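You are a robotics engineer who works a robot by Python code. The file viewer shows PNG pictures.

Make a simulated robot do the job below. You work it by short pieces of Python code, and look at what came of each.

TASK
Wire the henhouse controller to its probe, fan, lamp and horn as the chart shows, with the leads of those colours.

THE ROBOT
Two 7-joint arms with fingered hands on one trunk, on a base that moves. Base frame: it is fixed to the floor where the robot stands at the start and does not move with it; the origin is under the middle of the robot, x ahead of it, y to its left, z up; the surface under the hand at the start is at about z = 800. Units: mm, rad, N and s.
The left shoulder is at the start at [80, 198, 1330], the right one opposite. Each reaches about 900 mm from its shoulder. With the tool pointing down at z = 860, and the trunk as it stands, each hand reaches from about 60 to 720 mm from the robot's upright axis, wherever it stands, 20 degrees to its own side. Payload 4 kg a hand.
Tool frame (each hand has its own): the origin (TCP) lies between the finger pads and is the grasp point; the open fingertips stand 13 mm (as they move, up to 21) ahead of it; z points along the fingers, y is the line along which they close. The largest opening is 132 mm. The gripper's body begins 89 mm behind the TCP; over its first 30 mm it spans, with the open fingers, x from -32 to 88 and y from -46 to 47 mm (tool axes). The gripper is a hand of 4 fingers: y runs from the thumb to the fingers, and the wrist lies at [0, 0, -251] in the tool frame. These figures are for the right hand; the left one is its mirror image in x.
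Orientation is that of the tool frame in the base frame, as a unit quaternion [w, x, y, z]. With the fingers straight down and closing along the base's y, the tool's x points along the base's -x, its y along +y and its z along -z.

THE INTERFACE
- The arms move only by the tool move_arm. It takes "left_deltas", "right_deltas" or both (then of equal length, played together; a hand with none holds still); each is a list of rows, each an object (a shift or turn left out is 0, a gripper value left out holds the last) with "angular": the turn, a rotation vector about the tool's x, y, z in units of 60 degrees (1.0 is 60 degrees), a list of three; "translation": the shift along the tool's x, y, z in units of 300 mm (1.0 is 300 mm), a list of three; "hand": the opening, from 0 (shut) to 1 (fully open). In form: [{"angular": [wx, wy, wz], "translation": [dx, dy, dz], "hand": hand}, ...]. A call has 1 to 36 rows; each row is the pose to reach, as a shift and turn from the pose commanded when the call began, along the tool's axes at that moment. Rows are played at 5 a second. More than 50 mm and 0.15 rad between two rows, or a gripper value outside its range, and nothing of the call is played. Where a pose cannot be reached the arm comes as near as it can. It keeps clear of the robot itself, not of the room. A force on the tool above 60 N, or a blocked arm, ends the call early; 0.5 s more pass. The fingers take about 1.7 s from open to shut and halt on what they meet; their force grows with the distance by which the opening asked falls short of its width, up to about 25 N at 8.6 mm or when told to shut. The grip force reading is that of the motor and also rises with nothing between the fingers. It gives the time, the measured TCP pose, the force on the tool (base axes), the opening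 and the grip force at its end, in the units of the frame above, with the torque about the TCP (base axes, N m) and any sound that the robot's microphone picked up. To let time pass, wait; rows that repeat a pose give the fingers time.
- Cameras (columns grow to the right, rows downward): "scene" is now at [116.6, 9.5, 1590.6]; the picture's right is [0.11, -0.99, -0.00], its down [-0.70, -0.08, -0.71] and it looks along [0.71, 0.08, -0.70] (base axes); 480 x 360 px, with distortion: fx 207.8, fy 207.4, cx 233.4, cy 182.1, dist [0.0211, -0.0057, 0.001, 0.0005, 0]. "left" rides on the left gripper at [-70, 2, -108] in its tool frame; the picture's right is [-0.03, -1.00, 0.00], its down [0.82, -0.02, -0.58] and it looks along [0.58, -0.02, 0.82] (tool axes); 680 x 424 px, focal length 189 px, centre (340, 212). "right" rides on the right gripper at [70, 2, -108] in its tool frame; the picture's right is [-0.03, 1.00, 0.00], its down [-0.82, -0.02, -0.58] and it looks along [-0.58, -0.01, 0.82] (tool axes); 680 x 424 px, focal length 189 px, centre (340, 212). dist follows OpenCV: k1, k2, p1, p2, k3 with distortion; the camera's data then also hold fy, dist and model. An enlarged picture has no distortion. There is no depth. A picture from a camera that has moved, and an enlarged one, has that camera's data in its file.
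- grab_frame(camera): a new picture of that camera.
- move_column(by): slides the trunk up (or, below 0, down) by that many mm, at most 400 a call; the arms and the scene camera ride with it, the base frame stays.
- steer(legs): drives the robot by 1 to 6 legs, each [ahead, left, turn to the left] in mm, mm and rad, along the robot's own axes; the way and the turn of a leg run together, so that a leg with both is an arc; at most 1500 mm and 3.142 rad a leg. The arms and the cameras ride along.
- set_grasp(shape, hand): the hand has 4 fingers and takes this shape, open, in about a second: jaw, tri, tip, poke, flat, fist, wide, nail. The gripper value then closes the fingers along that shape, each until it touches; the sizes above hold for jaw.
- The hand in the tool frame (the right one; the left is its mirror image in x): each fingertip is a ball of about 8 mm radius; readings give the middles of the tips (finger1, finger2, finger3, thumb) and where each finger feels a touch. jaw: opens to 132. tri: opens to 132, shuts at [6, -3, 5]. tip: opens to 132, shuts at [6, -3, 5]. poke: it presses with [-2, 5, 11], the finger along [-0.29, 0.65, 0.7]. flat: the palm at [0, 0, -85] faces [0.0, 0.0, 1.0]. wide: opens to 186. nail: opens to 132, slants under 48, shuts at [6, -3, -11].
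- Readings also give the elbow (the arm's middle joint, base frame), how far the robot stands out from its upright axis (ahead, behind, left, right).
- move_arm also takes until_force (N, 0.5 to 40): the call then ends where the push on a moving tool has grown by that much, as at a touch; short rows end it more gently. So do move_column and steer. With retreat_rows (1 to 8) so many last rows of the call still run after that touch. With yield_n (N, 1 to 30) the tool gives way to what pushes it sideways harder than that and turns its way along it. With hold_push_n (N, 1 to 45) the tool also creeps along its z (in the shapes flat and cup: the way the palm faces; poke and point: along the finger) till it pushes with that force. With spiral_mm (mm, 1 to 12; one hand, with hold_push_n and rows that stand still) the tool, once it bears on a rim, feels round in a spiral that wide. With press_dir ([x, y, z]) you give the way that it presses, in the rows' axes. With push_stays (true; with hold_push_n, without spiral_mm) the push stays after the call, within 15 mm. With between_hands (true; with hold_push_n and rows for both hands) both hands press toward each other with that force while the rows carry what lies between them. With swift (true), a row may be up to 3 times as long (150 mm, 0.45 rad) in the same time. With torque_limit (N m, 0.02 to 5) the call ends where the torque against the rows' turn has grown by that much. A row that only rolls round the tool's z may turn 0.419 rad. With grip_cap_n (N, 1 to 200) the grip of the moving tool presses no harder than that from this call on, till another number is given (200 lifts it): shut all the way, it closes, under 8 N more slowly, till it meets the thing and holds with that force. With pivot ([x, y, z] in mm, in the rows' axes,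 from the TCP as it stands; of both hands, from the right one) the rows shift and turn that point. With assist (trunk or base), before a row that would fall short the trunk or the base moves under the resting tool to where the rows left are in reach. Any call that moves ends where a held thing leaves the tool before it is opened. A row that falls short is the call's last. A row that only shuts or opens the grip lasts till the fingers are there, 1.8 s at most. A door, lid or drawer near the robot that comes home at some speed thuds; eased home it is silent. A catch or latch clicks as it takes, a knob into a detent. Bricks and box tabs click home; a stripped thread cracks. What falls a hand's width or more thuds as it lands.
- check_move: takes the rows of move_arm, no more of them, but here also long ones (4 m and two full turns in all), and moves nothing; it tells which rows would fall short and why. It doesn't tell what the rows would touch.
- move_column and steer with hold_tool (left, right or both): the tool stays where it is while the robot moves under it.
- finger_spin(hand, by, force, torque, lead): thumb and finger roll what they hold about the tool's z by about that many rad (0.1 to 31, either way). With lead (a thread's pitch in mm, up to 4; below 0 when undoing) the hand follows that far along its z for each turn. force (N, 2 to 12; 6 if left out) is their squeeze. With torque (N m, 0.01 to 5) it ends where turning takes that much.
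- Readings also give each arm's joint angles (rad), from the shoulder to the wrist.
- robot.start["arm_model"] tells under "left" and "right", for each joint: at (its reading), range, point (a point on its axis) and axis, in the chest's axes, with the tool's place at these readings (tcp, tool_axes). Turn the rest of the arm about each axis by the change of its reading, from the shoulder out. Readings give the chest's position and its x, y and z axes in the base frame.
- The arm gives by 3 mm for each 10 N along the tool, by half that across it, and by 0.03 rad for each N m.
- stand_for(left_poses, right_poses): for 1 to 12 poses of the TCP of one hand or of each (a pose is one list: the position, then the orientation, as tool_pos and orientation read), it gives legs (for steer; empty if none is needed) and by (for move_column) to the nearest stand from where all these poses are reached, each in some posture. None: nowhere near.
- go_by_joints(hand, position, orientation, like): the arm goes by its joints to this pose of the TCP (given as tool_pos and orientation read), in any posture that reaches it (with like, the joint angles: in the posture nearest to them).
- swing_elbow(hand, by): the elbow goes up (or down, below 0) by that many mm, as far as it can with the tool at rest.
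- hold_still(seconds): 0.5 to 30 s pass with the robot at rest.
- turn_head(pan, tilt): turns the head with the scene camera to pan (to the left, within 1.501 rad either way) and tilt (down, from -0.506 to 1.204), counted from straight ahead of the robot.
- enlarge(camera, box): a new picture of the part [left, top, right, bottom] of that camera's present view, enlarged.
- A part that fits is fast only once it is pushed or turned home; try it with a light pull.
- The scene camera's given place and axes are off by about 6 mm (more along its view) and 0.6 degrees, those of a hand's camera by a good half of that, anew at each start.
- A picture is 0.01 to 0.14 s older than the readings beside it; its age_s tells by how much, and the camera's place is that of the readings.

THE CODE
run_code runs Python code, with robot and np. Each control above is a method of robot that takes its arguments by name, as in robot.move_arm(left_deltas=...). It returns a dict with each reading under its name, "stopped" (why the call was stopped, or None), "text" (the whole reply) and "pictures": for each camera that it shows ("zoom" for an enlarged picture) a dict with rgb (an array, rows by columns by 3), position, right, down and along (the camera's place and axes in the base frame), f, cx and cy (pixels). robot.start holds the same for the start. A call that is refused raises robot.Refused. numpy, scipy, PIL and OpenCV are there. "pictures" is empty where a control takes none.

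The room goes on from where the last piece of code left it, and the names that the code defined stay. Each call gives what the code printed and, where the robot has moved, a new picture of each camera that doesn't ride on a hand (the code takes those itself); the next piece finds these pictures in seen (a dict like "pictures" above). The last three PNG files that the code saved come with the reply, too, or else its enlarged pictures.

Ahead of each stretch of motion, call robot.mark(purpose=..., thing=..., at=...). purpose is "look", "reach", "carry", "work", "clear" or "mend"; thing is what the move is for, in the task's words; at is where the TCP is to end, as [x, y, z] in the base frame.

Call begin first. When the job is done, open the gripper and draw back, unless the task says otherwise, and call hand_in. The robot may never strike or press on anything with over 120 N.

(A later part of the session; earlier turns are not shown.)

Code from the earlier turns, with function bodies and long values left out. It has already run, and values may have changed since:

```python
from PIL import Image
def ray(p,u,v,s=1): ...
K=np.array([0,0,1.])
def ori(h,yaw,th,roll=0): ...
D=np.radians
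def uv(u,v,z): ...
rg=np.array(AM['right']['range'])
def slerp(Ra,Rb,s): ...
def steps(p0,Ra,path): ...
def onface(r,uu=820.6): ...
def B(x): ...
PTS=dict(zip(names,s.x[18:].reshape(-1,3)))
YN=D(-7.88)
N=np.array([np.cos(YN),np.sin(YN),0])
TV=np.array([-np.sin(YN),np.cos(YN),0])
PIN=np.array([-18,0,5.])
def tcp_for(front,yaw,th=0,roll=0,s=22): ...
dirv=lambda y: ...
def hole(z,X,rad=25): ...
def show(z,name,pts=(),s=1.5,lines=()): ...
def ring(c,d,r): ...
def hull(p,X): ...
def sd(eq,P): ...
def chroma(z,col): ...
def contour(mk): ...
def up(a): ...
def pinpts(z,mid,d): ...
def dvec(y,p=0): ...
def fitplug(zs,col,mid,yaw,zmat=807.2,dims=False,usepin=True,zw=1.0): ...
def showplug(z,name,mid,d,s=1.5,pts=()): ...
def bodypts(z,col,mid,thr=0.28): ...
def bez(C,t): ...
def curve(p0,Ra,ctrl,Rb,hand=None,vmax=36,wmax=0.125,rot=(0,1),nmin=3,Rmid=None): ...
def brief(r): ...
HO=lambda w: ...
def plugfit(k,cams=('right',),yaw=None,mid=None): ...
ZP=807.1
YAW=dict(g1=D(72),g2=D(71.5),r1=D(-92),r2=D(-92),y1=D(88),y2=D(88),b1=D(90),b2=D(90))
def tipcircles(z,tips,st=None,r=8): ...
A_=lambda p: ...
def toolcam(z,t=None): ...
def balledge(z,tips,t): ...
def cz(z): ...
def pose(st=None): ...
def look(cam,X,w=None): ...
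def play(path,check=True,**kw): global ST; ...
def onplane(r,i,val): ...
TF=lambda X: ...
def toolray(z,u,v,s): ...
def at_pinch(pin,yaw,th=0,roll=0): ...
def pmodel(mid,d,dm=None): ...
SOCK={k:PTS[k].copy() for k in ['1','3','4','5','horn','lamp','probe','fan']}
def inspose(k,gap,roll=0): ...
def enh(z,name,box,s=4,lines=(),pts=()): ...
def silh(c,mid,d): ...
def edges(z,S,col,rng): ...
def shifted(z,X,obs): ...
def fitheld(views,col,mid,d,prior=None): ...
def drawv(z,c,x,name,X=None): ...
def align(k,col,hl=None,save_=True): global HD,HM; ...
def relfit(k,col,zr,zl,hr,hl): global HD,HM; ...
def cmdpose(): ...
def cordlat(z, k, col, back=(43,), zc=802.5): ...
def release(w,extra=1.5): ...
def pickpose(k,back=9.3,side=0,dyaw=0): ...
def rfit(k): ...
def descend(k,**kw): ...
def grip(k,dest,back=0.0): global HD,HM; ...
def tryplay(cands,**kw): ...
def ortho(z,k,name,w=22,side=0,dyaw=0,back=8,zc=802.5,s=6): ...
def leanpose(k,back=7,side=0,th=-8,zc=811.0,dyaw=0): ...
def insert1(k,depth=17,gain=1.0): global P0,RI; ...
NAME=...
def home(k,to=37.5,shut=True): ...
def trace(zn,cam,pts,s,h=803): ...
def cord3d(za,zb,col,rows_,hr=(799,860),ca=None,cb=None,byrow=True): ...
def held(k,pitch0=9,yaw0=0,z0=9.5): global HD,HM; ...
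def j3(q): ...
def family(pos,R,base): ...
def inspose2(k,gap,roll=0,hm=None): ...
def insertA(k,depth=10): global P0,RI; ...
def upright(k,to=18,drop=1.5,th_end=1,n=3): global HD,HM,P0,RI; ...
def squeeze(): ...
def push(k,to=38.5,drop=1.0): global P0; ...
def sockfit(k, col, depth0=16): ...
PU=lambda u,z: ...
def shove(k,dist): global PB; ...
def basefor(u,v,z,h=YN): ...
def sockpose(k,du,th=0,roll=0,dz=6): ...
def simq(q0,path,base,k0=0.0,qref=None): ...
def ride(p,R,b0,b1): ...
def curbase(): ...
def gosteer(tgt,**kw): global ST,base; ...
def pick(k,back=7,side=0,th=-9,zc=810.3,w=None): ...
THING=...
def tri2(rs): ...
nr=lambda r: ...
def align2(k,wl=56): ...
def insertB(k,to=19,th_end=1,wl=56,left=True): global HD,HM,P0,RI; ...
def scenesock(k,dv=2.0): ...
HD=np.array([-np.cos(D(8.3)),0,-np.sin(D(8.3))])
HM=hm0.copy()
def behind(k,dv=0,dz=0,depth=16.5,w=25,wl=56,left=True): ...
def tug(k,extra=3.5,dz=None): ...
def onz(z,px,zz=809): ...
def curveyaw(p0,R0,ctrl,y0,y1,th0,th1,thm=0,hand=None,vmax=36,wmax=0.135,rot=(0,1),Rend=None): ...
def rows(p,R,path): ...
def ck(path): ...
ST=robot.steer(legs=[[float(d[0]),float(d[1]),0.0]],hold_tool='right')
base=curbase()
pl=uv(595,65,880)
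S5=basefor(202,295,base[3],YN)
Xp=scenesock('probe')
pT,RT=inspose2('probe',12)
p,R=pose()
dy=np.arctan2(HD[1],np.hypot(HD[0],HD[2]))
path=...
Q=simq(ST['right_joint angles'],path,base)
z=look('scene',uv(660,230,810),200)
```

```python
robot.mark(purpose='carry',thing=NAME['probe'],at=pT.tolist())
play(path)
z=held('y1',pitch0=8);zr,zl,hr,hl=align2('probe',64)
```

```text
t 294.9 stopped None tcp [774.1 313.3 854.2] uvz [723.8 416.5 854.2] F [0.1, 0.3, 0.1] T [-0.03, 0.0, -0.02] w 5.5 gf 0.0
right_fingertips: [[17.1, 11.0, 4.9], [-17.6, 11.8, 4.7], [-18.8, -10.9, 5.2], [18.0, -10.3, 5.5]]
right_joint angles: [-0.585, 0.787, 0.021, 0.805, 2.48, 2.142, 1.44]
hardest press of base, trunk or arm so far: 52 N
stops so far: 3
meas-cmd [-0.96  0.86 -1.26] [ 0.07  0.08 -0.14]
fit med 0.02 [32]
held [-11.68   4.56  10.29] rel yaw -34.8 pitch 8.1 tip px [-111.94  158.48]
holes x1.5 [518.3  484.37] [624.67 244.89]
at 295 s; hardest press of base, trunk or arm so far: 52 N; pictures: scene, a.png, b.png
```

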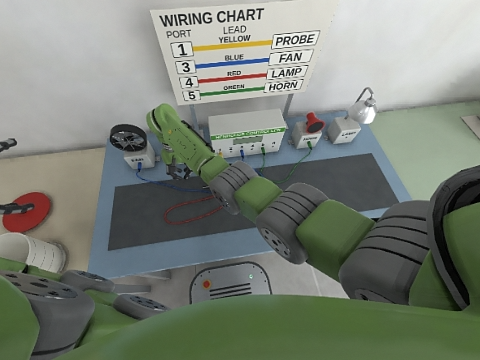

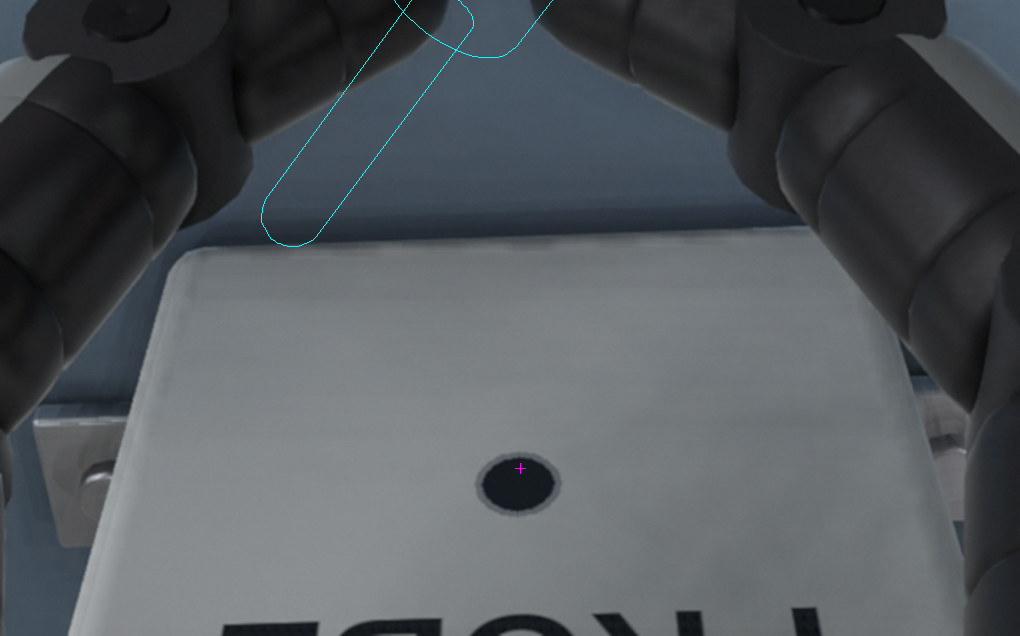

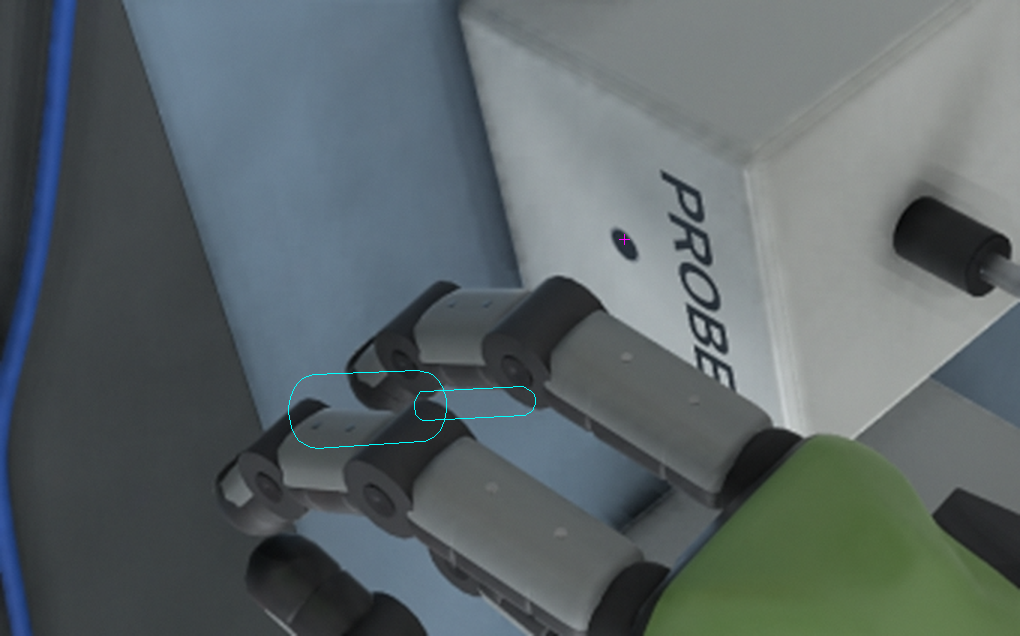

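```python
z=look('scene',uv(660,260,810),160);show(z,'a.png',s=2)
zl=look('left',uv(650,250,810),170);show(zl,'b.png')
z=robot.grab_frame(camera='right')['pictures']['right'];Image.fromarray(np.asarray(z['rgb']).astype(np.uint8)).resize((1360,848),Image.LANCZOS).save('c.png')
```

```text
at 295 s; hardest press of base, trunk or arm so far: 52 N; pictures: a.png, b.png, c.png
```

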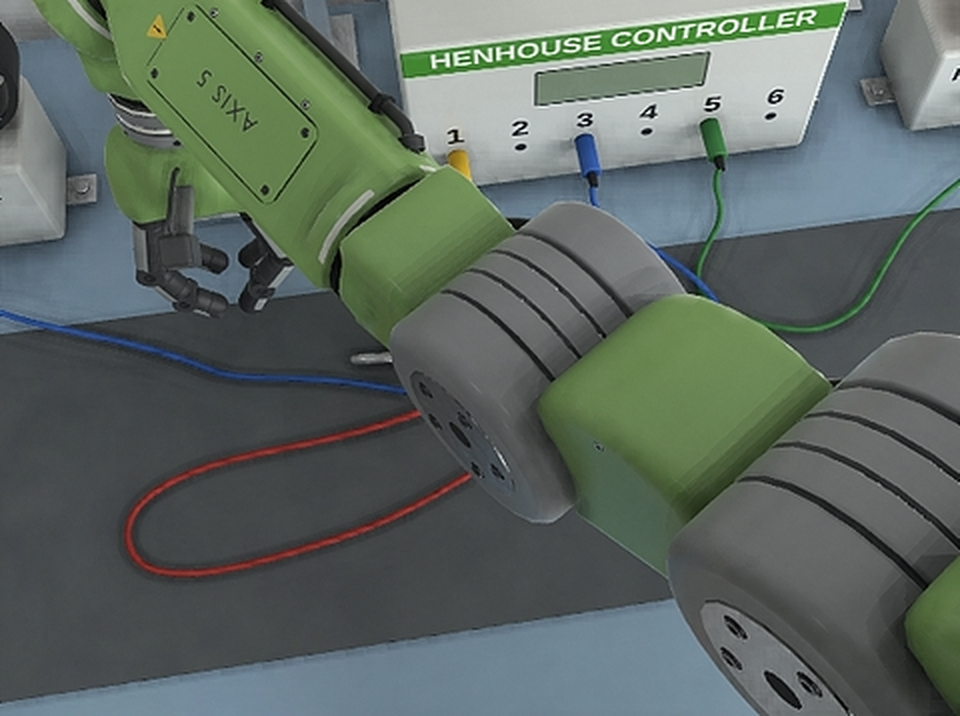

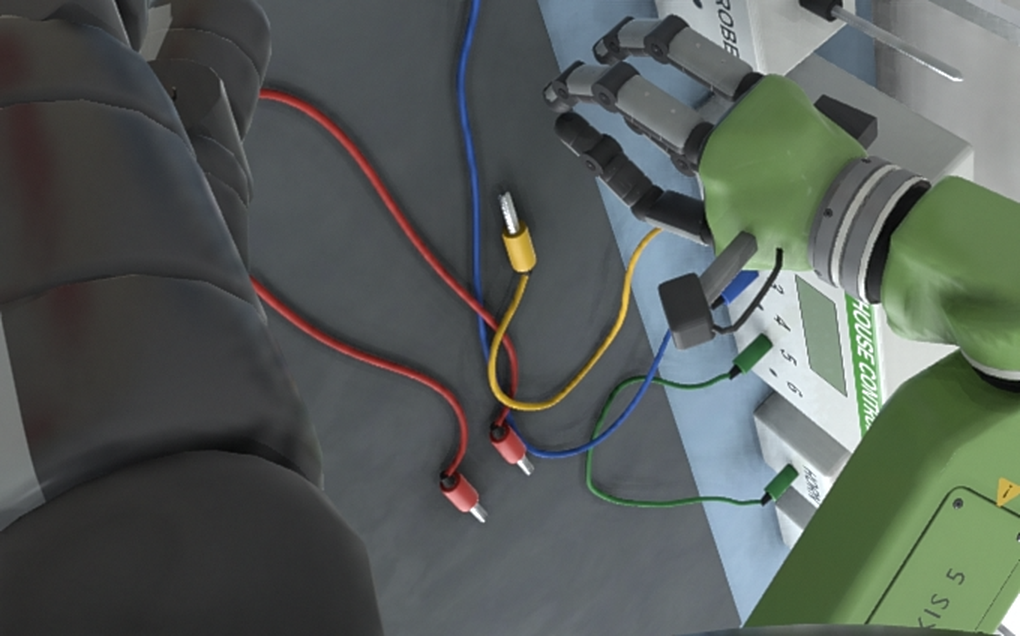

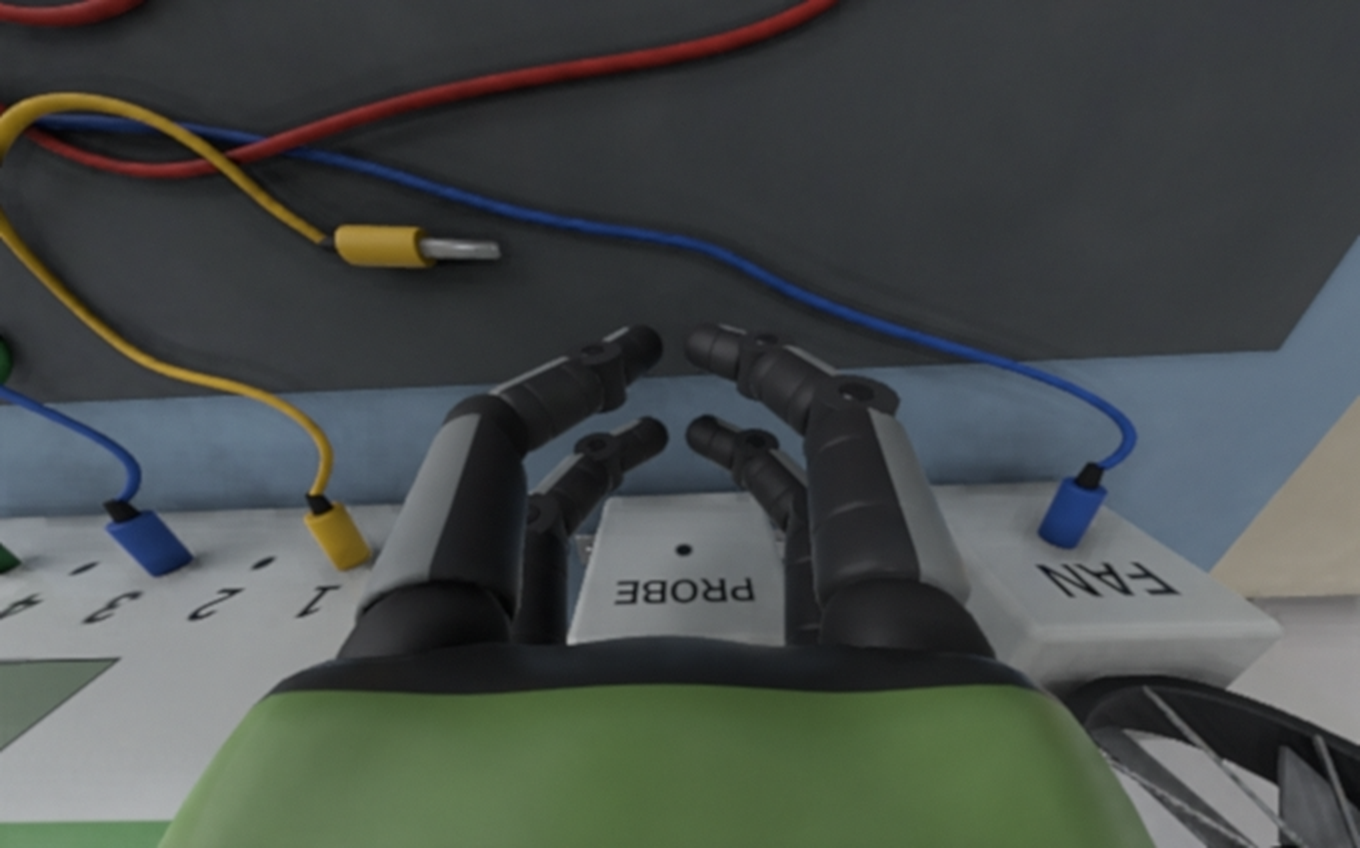

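```python
zf=robot.grab_frame(camera='right')['pictures']['right'];zf['cam']='right';cz(zf)
a=onz(zf,np.array([337,245])/2,805.7);b=onz(zf,np.array([497,250])/2,805.7);print(B(a),B(b),np.linalg.norm(b-a));d=(b-a)/np.linalg.norm(b-a)
PTS['y1mid']=a+15*d;YAW['y1']=np.arctan2(d[1],d[0]);z=rfit('y1');print(B(PTS['y1mid']),np.degrees(YAW['y1']-YN))
zl=look('left',PTS['y1mid'],70);m=PTS['y1mid'].copy();m[2]=ZP;x=fitplug([zl],'y',m,YAW['y1'],zmat=ZP,zw=5);print(B(x[:3]),np.degrees(x[3]-YN));showplug(zl,'b.png',x[:3],dvec(x[3]))
ortho(zf,'y1','c.png',w=24,back=7)
Xs=onface(ray(cz(zr),*hr),SOCK['probe']@N);print(B(Xs))
```

```text
[671.  282.  805.7] [676.  345.7 805.7] 63.918556041536625
y1 [707.73 206.91 805.7 ] moved [1.17 4.95 0.  ] yaw 77.63402843235939
cord [(32, [2.0]), (38, [6.5, 30.5]), (45, [12.0, 30.0]), (52, [20.0])]
[672.7 302.  805.7] 85.51402843235938
[671.  300.1 807.1] 85.47027838358508
[803.  415.3 845.6]
at 295 s; hardest press of base, trunk or arm so far: 52 N; pictures: a.png, b.png, c.png
```

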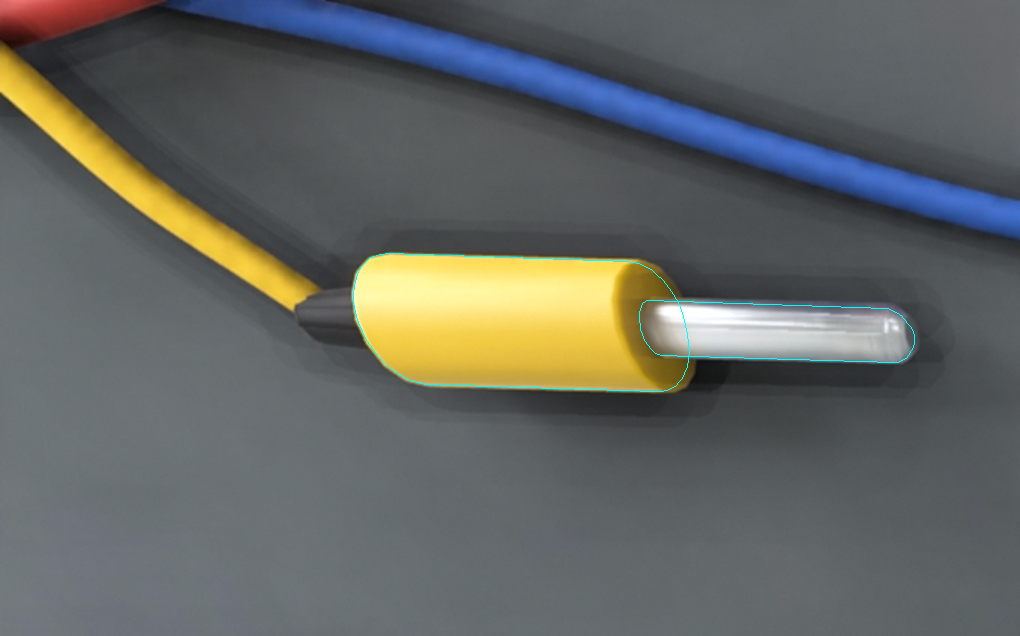

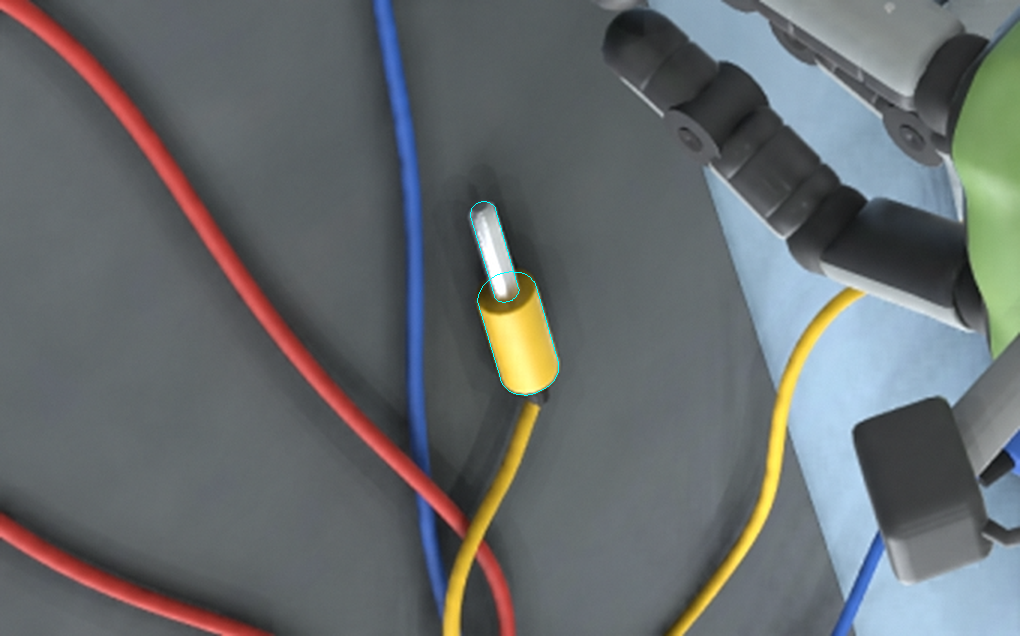

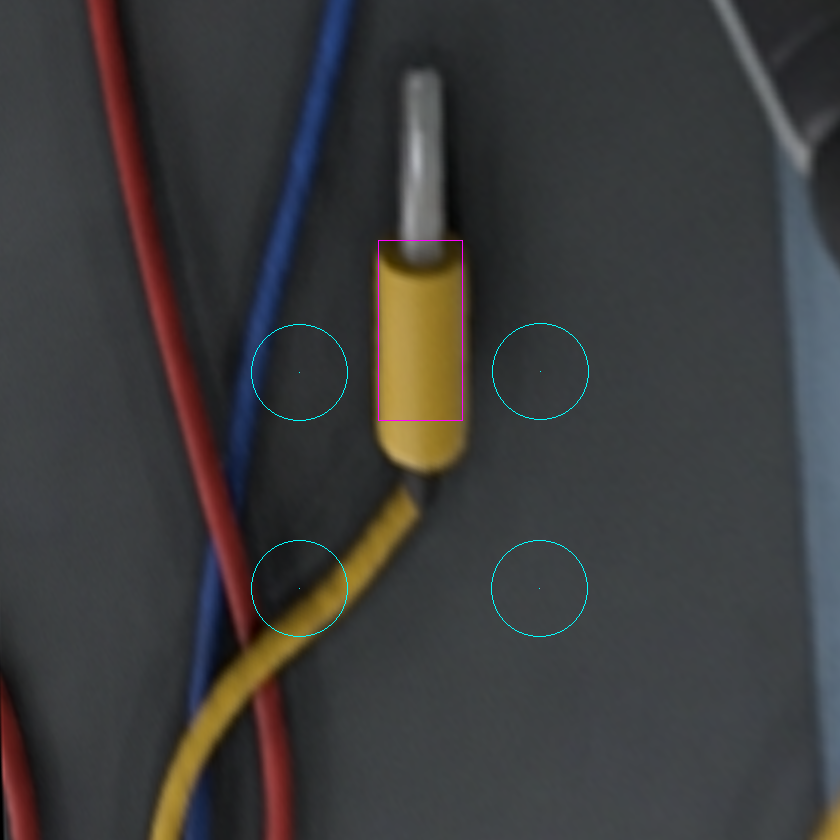

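```python
SOCK['probe']=uv(803,Xs@TV,844.5)
pb,Rb=leanpose('y1',th=-9,zc=812);ph=pb+K*28;p,R=pose()
robot.mark(purpose='mend',thing=THING['y1'],at=ph.tolist())
play(curve(p,R,[p-N*35+K*20-TV*15,ph+K*30+TV*20,ph],Rb,hand=HO(21),vmax=30,wmax=.135,rot=(0,.95)))
z=rfit('y1');ortho(z,'y1','b.png',w=21,back=7)
```

```text
t 298.0 stopped None tcp [701.2 183.1 846.5] uvz [669.5 277.5 846.5] F [0.3, 0.7, 0.9] T [-0.01, 0.01, -0.01] w 21.3 gf 0.1
right_fingertips: [[18.0, 19.4, 5.6], [-17.8, 18.6, 5.7], [-18.2, -19.2, 5.3], [18.1, -20.0, 4.4]]
right_joint angles: [-0.504, 0.061, 0.616, 1.131, 2.079, 2.429, -0.386]
hardest press of base, trunk or arm so far: 52 N
stops so far: 3
meas-cmd [-1.39 -0.37 -1.25] [-0.26 -0.24 -0.17]
y1 [707.92 210.34 805.7 ] moved [0.18 3.43 0.  ] yaw 77.9823701584742
cord [(32, [8.5]), (38, [12.5]), (45, []), (52, [])]
at 298 s; hardest press of base, trunk or arm so far: 52 N; pictures: scene, a.png, b.png
```

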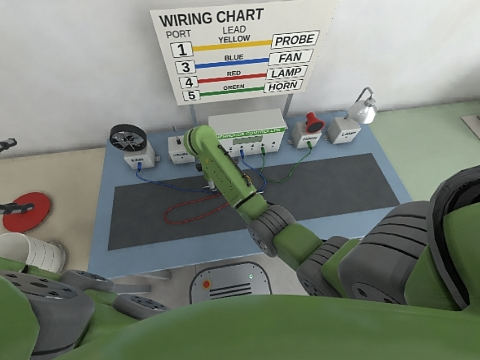

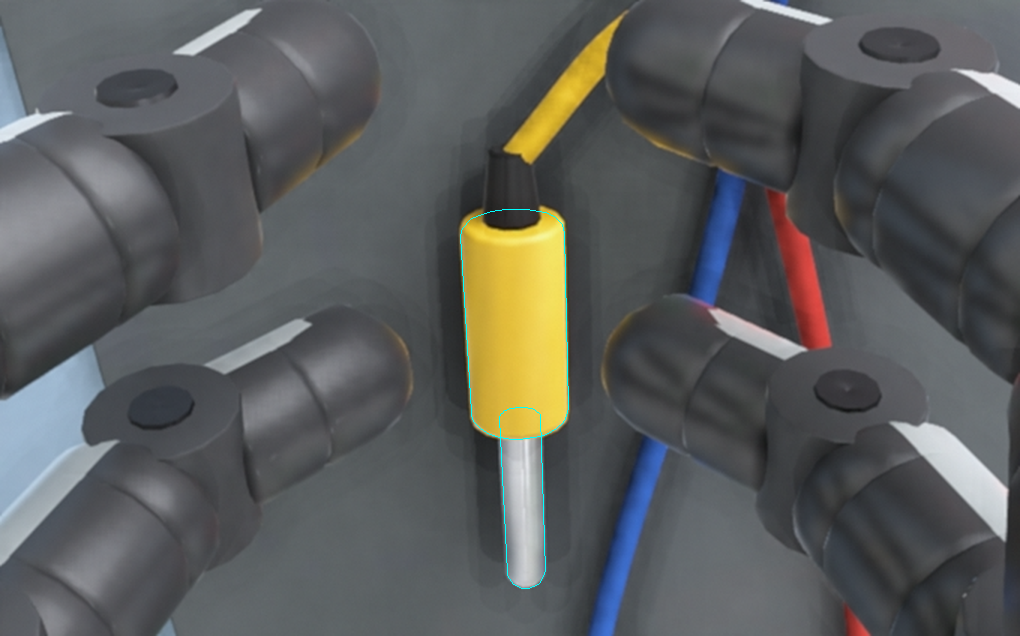

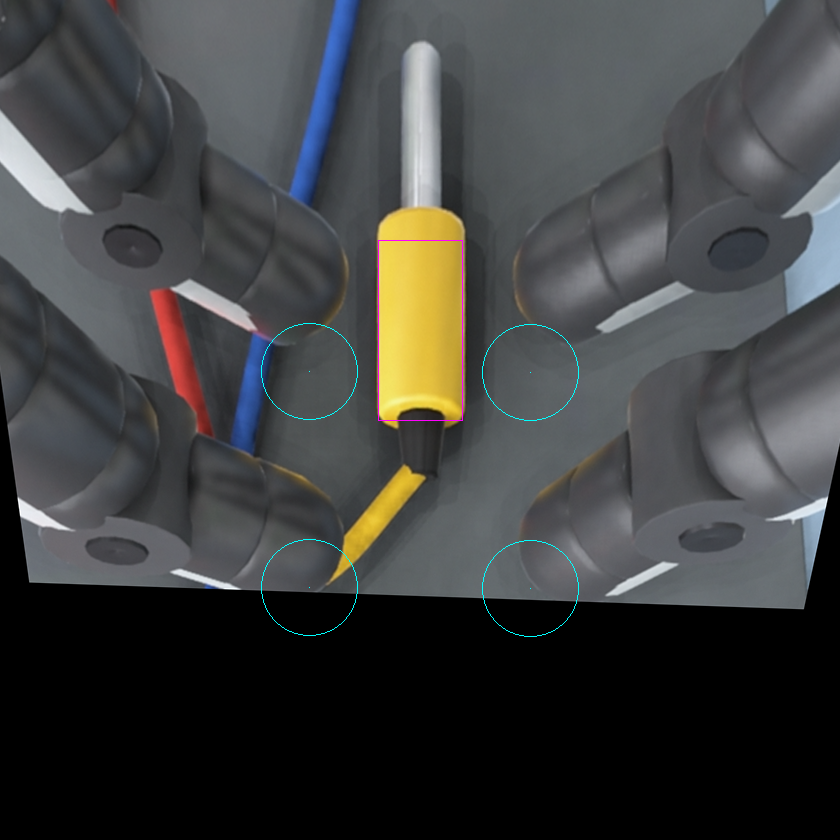

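```python
def descend(k,back=7,side=0,th=-9,zc=812.5,dyaw=0,purpose='reach'):
    pb,Rb=leanpose(k,back=back,side=side,th=th,zc=zc,dyaw=dyaw);p,R=pose()
    robot.mark(purpose=purpose,thing=THING[k],at=pb.tolist())
    play(curve(p,R,[pb+K*(p[2]-pb[2])*.55,pb],Rb,vmax=12,rot=(0,.6)),check=False)
    m,Rm=pose(ST);print('pinch z',(m+Rm@PIN)[2])
    z=look('right',PTS[k+'mid'],150);showplug(z,'a.png',PTS[k+'mid'],dvec(YAW[k]))
descend('y1',zc=812.7,side=-.3,purpose='mend')
```

```text
t 299.0 stopped None tcp [702.1 186.9 820.5] uvz [669.8 281.4 820.5] F [-0.3, -0.5, 1.3] T [0.01, -0.03, -0.02] w 21.6 gf 0.0
right_fingertips: [[18.0, 19.4, 5.6], [-17.8, 18.6, 5.7], [-18.2, -19.2, 5.3], [18.1, -20.0, 4.4]]
right_joint angles: [-0.511, 0.103, 0.517, 1.117, 2.162, 2.311, -0.295]
hardest press of base, trunk or arm so far: 52 N
stops so far: 3
meas-cmd [-1.12  0.09  0.05] [-0.33  0.01 -0.32]
pinch z 812.7425501426931
at 299 s; hardest press of base, trunk or arm so far: 52 N; pictures: scene, a.png
```

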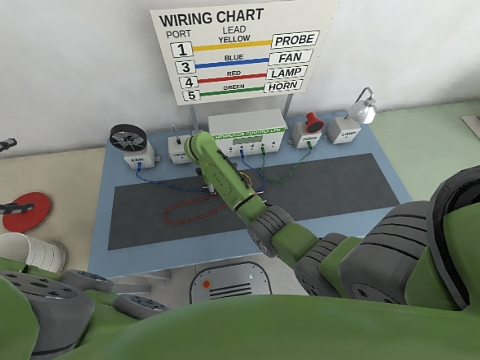

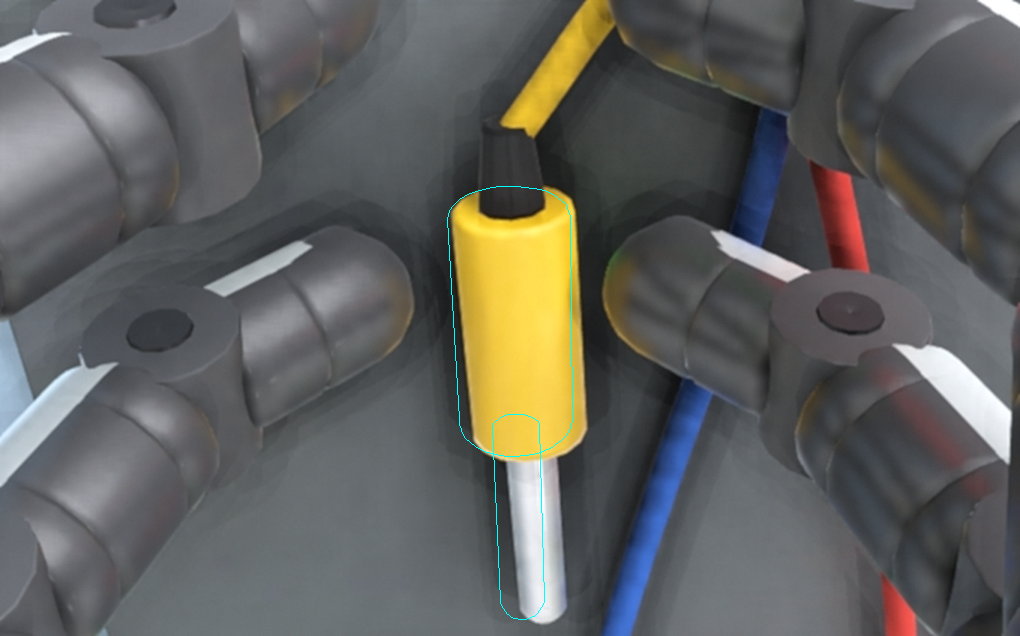

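```python
p,R=pose();play([(p,R,0.0)],check=False,grip_cap_n=6);z=held('y1')
```

```text
t 300.6 stopped None tcp [701.9 187.1 820.6] uvz [669.6 281.6 820.6] F [-0.1, -0.4, 2.6] T [-0.01, 0.01, 0.02] w 0.1 gf 5.7
right_mean force: [-0.93, -0.04, 1.95]
right_fingertips: [[18.5, 7.0, 5.7], [-17.4, 11.5, 5.1], [-17.7, -14.3, 5.2], [18.1, -4.4, 5.6]]
right_touch: [-, [-19.5, 6.1, 6.9], [-18.9, -8.3, 6.5], -]
right_joint angles: [-0.511, 0.101, 0.518, 1.121, 2.164, 2.309, -0.293]
hardest press of base, trunk or arm so far: 52 N
stops so far: 3
meas-cmd [-1.32  0.29  0.15] [-0.26 -0.08 -0.31]
fit med 0.5 [184]
held [-24.32  -0.55   7.3 ] rel yaw 4.9 pitch 8.0 tip px [ 18.87 243.26]
at 301 s; hardest press of base, trunk or arm so far: 52 N; pictures: scene, a.png
```

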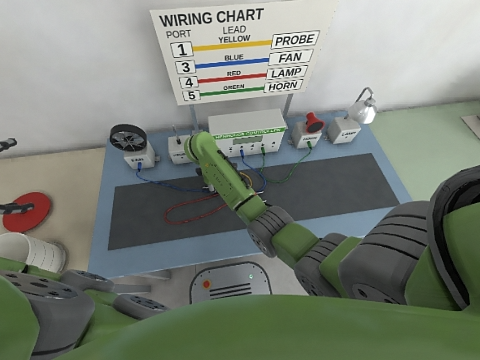

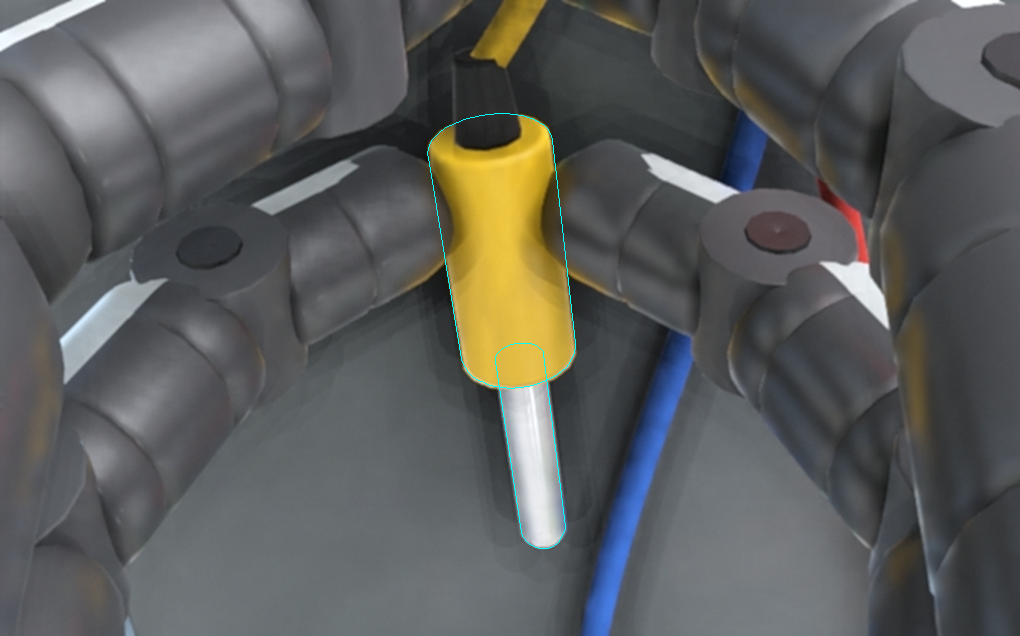

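```python
p,R=pose();robot.mark(purpose='carry',thing=NAME['probe'],at=(p+K*32+TV*6).tolist())
play([(p+K*5,R,None),(p+K*13,R,None),(p+K*23+TV*2,R,None),(p+K*32+TV*6,R,None)],check=False);z=held('y1')
```

```text
t 302.0 stopped None tcp [702.4 192.5 851.9] uvz [669.4 287.  851.9] F [-0.6, -0.2, -0.2] T [0.02, -0.02, 0.01] w 0.1 gf 6.3
right_fingertips: [[17.7, 5.9, 5.9], [-17.7, 11.4, 4.9], [-17.6, -12.0, 4.9], [18.1, -4.4, 5.6]]
right_touch: [-, [-18.3, 5.3, 6.5], [-18.2, -7.1, 7.3], -]
right_joint angles: [-0.524, 0.075, 0.621, 1.119, 2.065, 2.447, -0.389]
hardest press of base, trunk or arm so far: 52 N
stops so far: 3
meas-cmd [-1.64 -0.25 -0.55] [-0.24  0.08 -0.31]
fit med 0.55 [184]
held [-24.62  -0.47   7.9 ] rel yaw 4.4 pitch 8.8 tip px [ 17.12 244.25]
at 302 s; hardest press of base, trunk or arm so far: 52 N; pictures: scene, a.png
```

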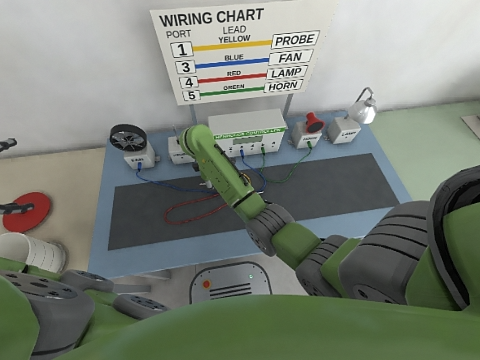

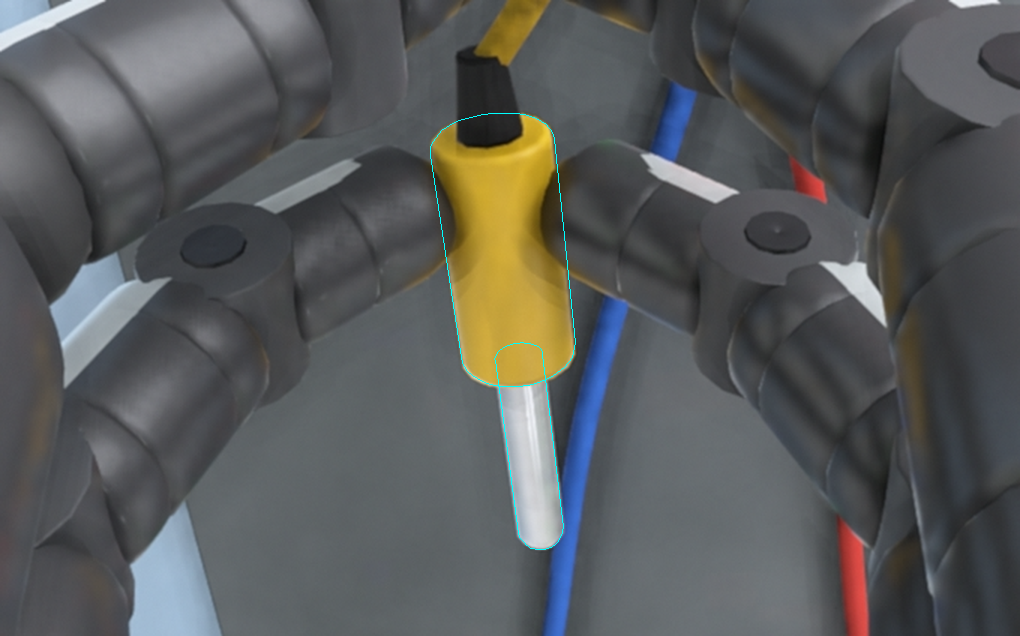

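```python
p,R=pose();pT,RT=inspose2('probe',12)
path=curve(p,R,[p+K*20+TV*40,pT-N*40+K*15-TV*15,pT-N*14+K*4,pT],RT,vmax=26,wmax=.125,rot=(0,.9))
print(len(path),max(B(a_+Rr@(HM+HD*44.8))[0] for a_,Rr,_ in path))
robot.mark(purpose='carry',thing=NAME['probe'],at=pT.tolist())
play(path)
if not ST['stopped']: z=held('y1');zr,zl,hr,hl=align2('probe',64)
```

```text
15 791.0
t 305.7 stopped None tcp [773.  315.1 855.6] uvz [722.5 418.1 855.6] F [0.1, -0.3, -1.3] T [0.01, -0.01, -0.02] w 0.1 gf 5.7
right_fingertips: [[17.7, 5.9, 5.9], [-17.7, 11.4, 4.9], [-17.6, -12.0, 4.9], [18.1, -4.4, 5.6]]
right_touch: [-, [-19.1, 5.3, 6.0], [-18.4, -8.1, 6.3], -]
right_joint angles: [-0.581, 0.801, 0.005, 0.801, 2.492, 2.149, 1.494]
hardest press of base, trunk or arm so far: 52 N
stops so far: 3
meas-cmd [-0.59  0.7  -0.48] [0.04 0.16 0.06]
fit med 0.85 [184]
held [-25.07  -0.57   8.44] rel yaw 4.6 pitch 8.6 tip px [ 17.25 242.75]
holes x1.5 [541.02 489.64] [624.93 244.29]
at 306 s; hardest press of base, trunk or arm so far: 52 N; pictures: scene, a.png, b.png
```

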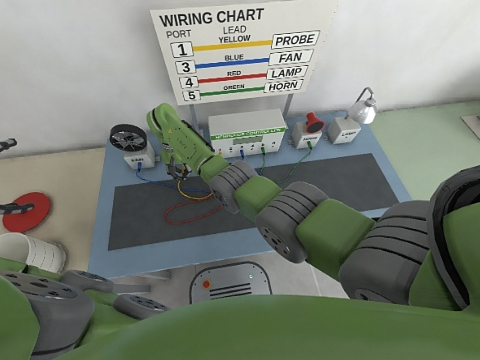

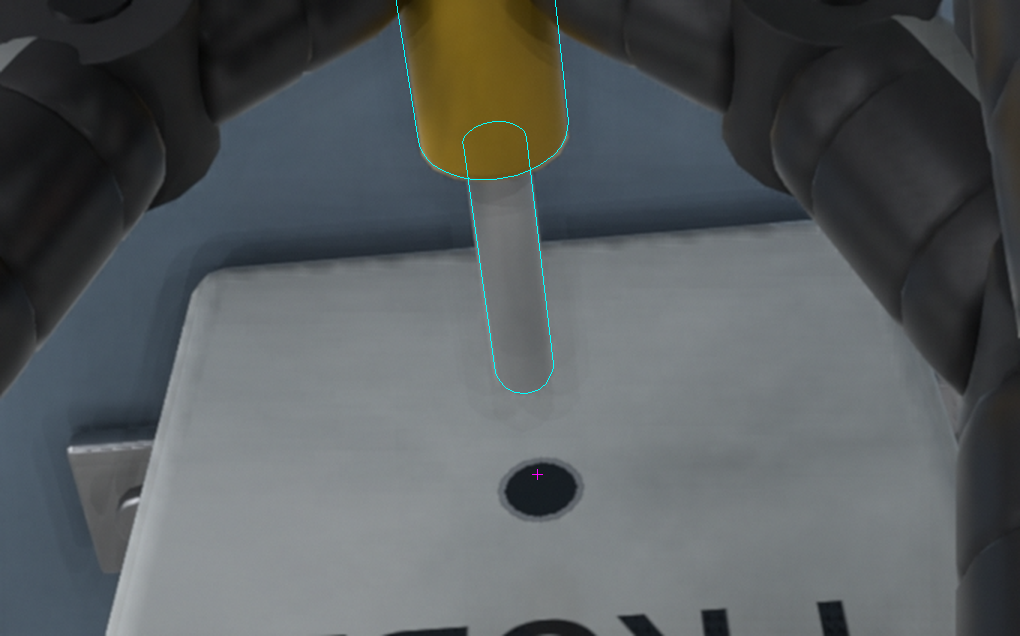

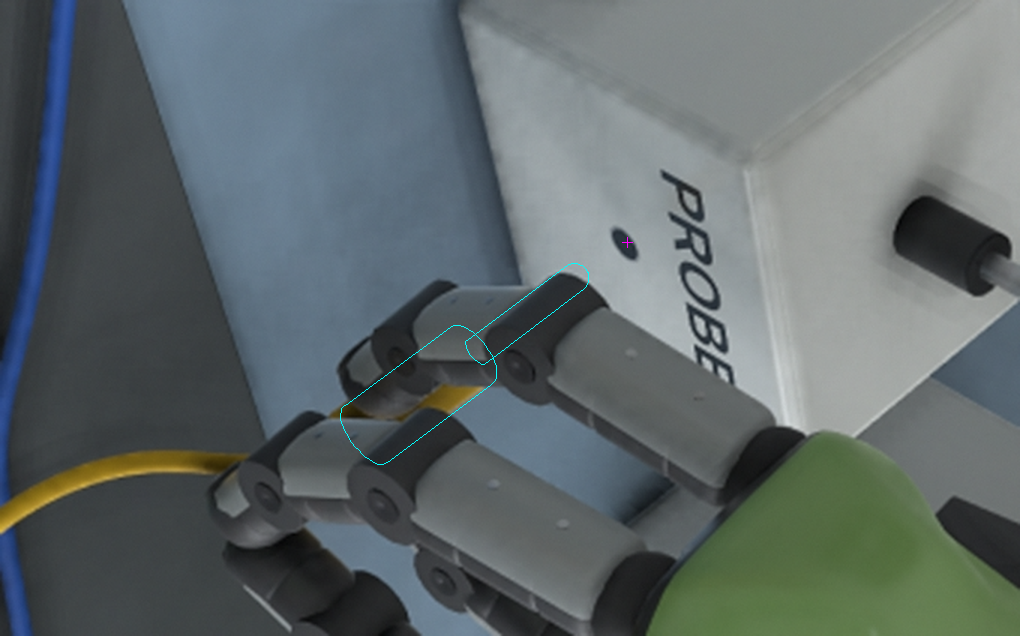

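```python
Xs=onface(ray(cz(zr),*hr),804.5);p,R=pose();print(B(Xs),B(p+R@(HM+44.8*HD)))
zl=look('left',SOCK['probe']-N*32,50);hl=hole(zl,SOCK['probe'],28);c=shifted(zl,Xs,hl);m=p+R@HM;d=R@HD
drawv(zl,c,np.r_[m,np.arctan2(d[1],d[0]),np.arcsin(d[2])],'b.png');show(zl,'a.png')
```

```text
[804.5 415.5 845.1] [791.3 415.3 843.7]
at 306 s; hardest press of base, trunk or arm so far: 52 N; pictures: b.png, a.png
```

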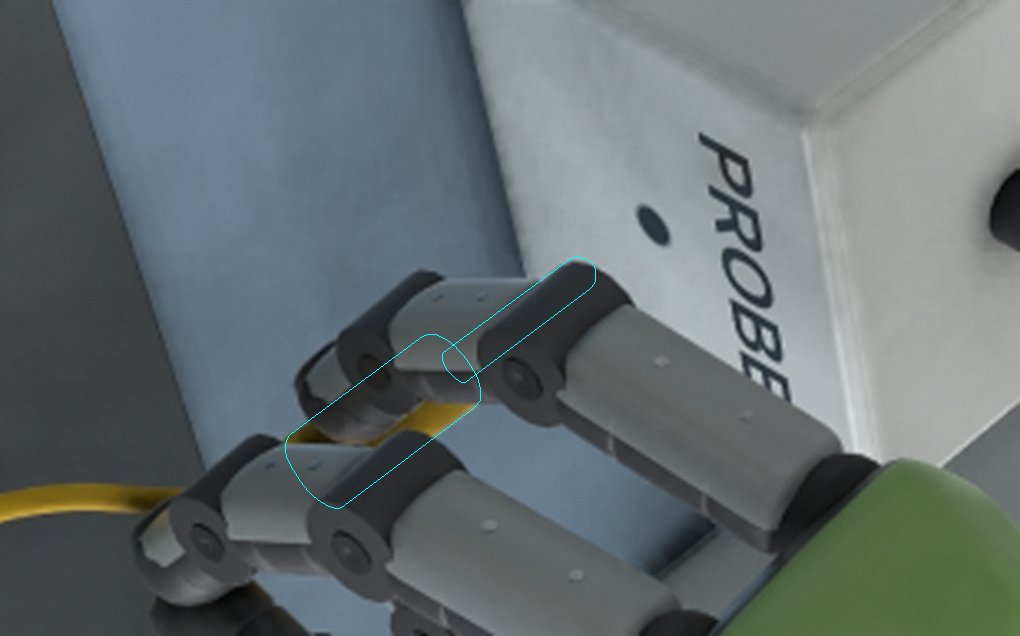

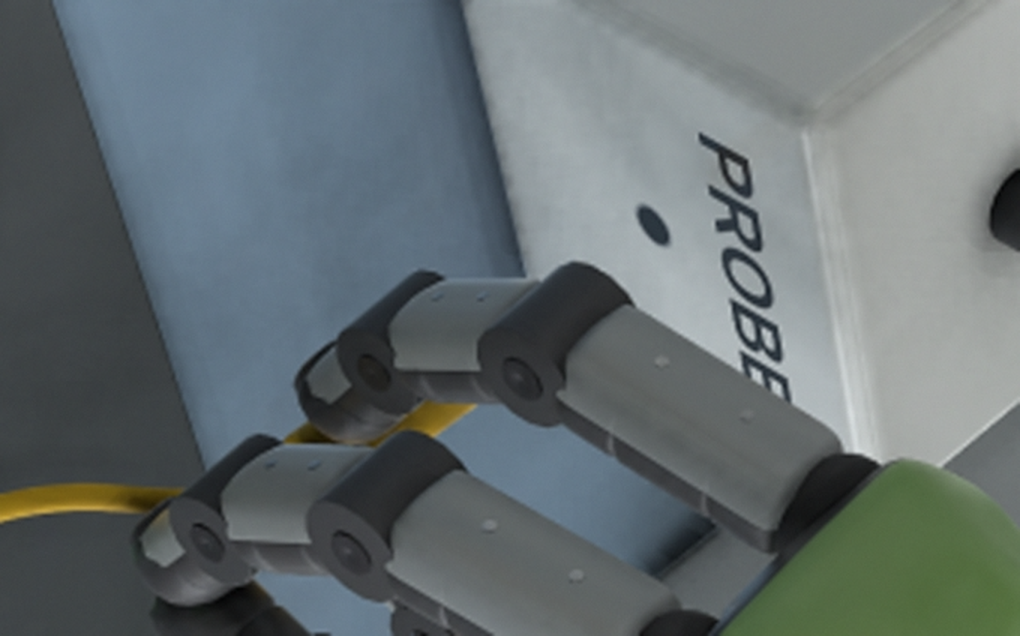

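```python
SOCK['probe']=Xs
insertB('probe',to=18.5,wl=64)
```

```text
t 307.8 stopped None tcp [801.1 311.1 854.3] uvz [750.9 418.  854.3] F [-4.3, 0.5, 0.5] T [0.0, 0.05, -0.01] w 0.1 gf 5.1
right_fingertips: [[17.7, 5.9, 5.9], [-17.5, 10.0, 4.6], [-17.6, -12.0, 4.9], [18.1, -4.4, 5.6]]
right_touch: [-, [-19.1, 4.7, 7.6], [-18.3, -8.2, 7.9], -]
right_joint angles: [-0.597, 0.761, 0.01, 0.874, 2.473, 2.005, 1.581]
hardest press of base, trunk or arm so far: 52 N
stops so far: 3
meas-cmd [-2.85  0.39  0.04] [-0.04  0.4  -0.15]
at 308 s; hardest press of base, trunk or arm so far: 52 N; pictures: scene, a.png, b.png
```

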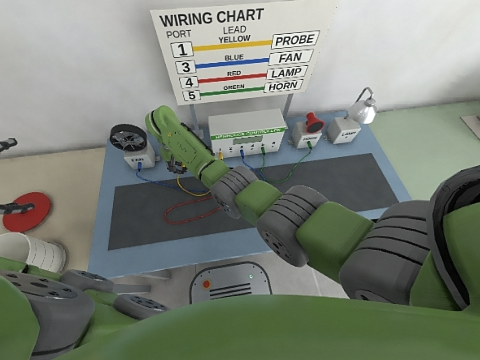

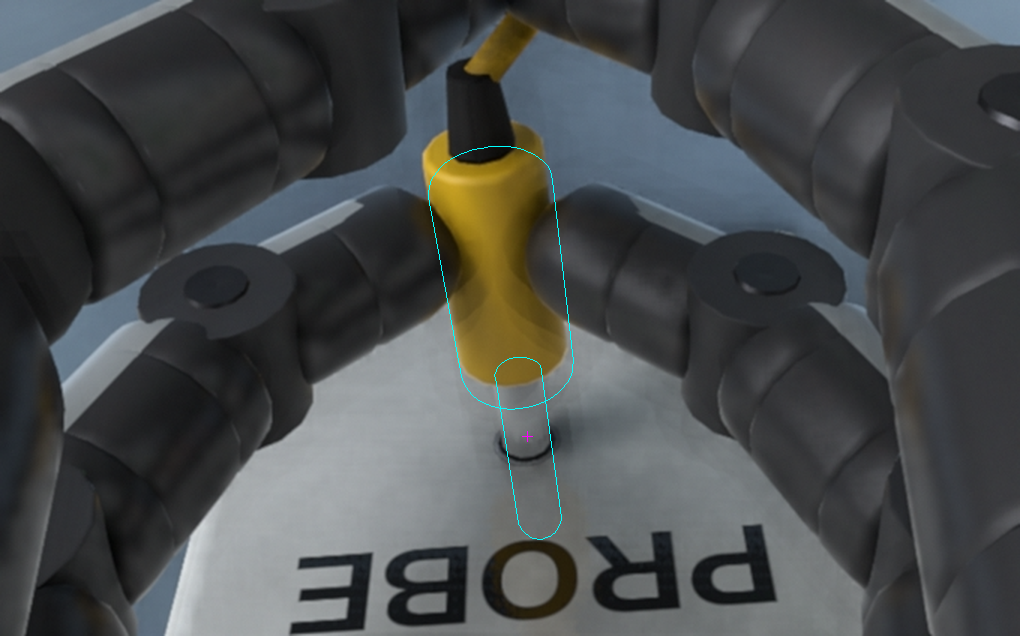

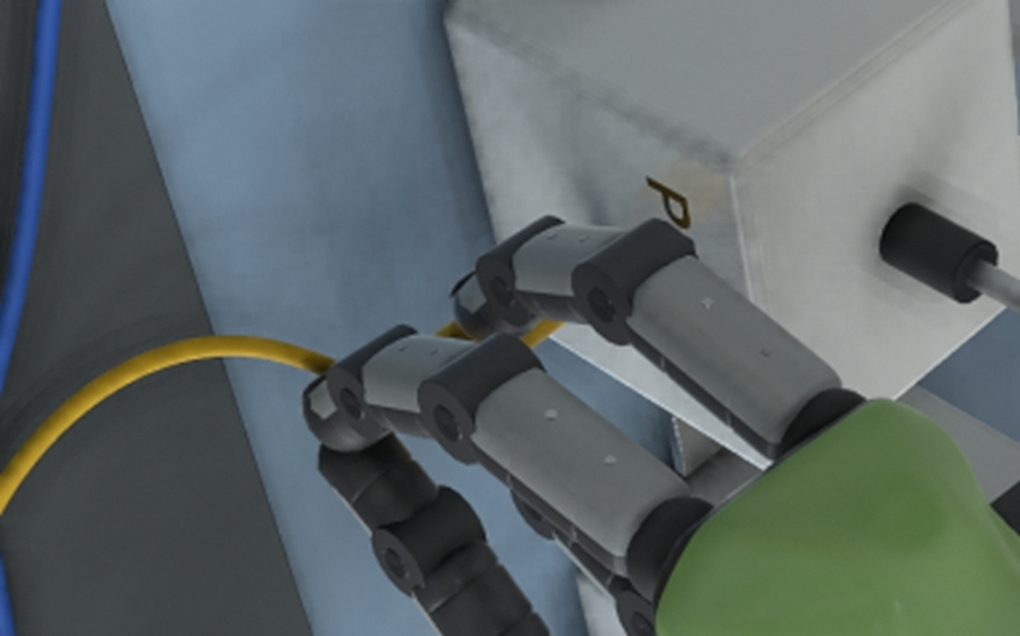

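```python
def behind(k,dv=0,dz=0,depth=16.5,w=25,wl=56,left=True,Rn=None):
    p,R=pose();Rn=R if Rn is None else Rn
    pin=SOCK[k]-N*(60-depth+8.5)+K*(.7+dz)+TV*dv;p0=p+R@PIN
    path=[(p,R,HO(w))]
    for s in (.3,.72,1): Rr=slerp(R,Rn,s);path.append((p0+(pin-p0)*s-Rr@PIN,Rr,HO(w)))
    play(path,check=False,grip_cap_n=200)
    zr=look('right',SOCK[k]-N*35,150);mid=SOCK[k]+N*(depth-44.8);showplug(zr,'a.png',mid,N,pts=[SOCK[k],pin])
    if left: zl=look('left',SOCK[k]-N*30,wl);show(zl,'b.png')
behind('probe',depth=14,dz=-.5,wl=64,Rn=ori('right',YN,D(1)))
```

```text
t 311.2 stopped None tcp [780.4 311.7 849.8] uvz [730.3 415.7 849.8] F [-0.4, -0.1, 0.5] T [0.01, -0.02, 0.0] w 25.6 gf 0.0
right_fingertips: [[17.8, 20.9, 5.1], [-18.0, 20.4, 5.0], [-18.5, -20.9, 4.3], [17.8, -21.1, 4.9]]
right_joint angles: [-0.616, 0.649, 0.065, 0.984, 2.428, 2.08, 1.477]
hardest press of base, trunk or arm so far: 52 N
stops so far: 3
meas-cmd [-1.57  0.49 -0.19] [ 0.18  0.3  -0.09]
at 311 s; hardest press of base, trunk or arm so far: 52 N; pictures: scene, a.png, b.png
```

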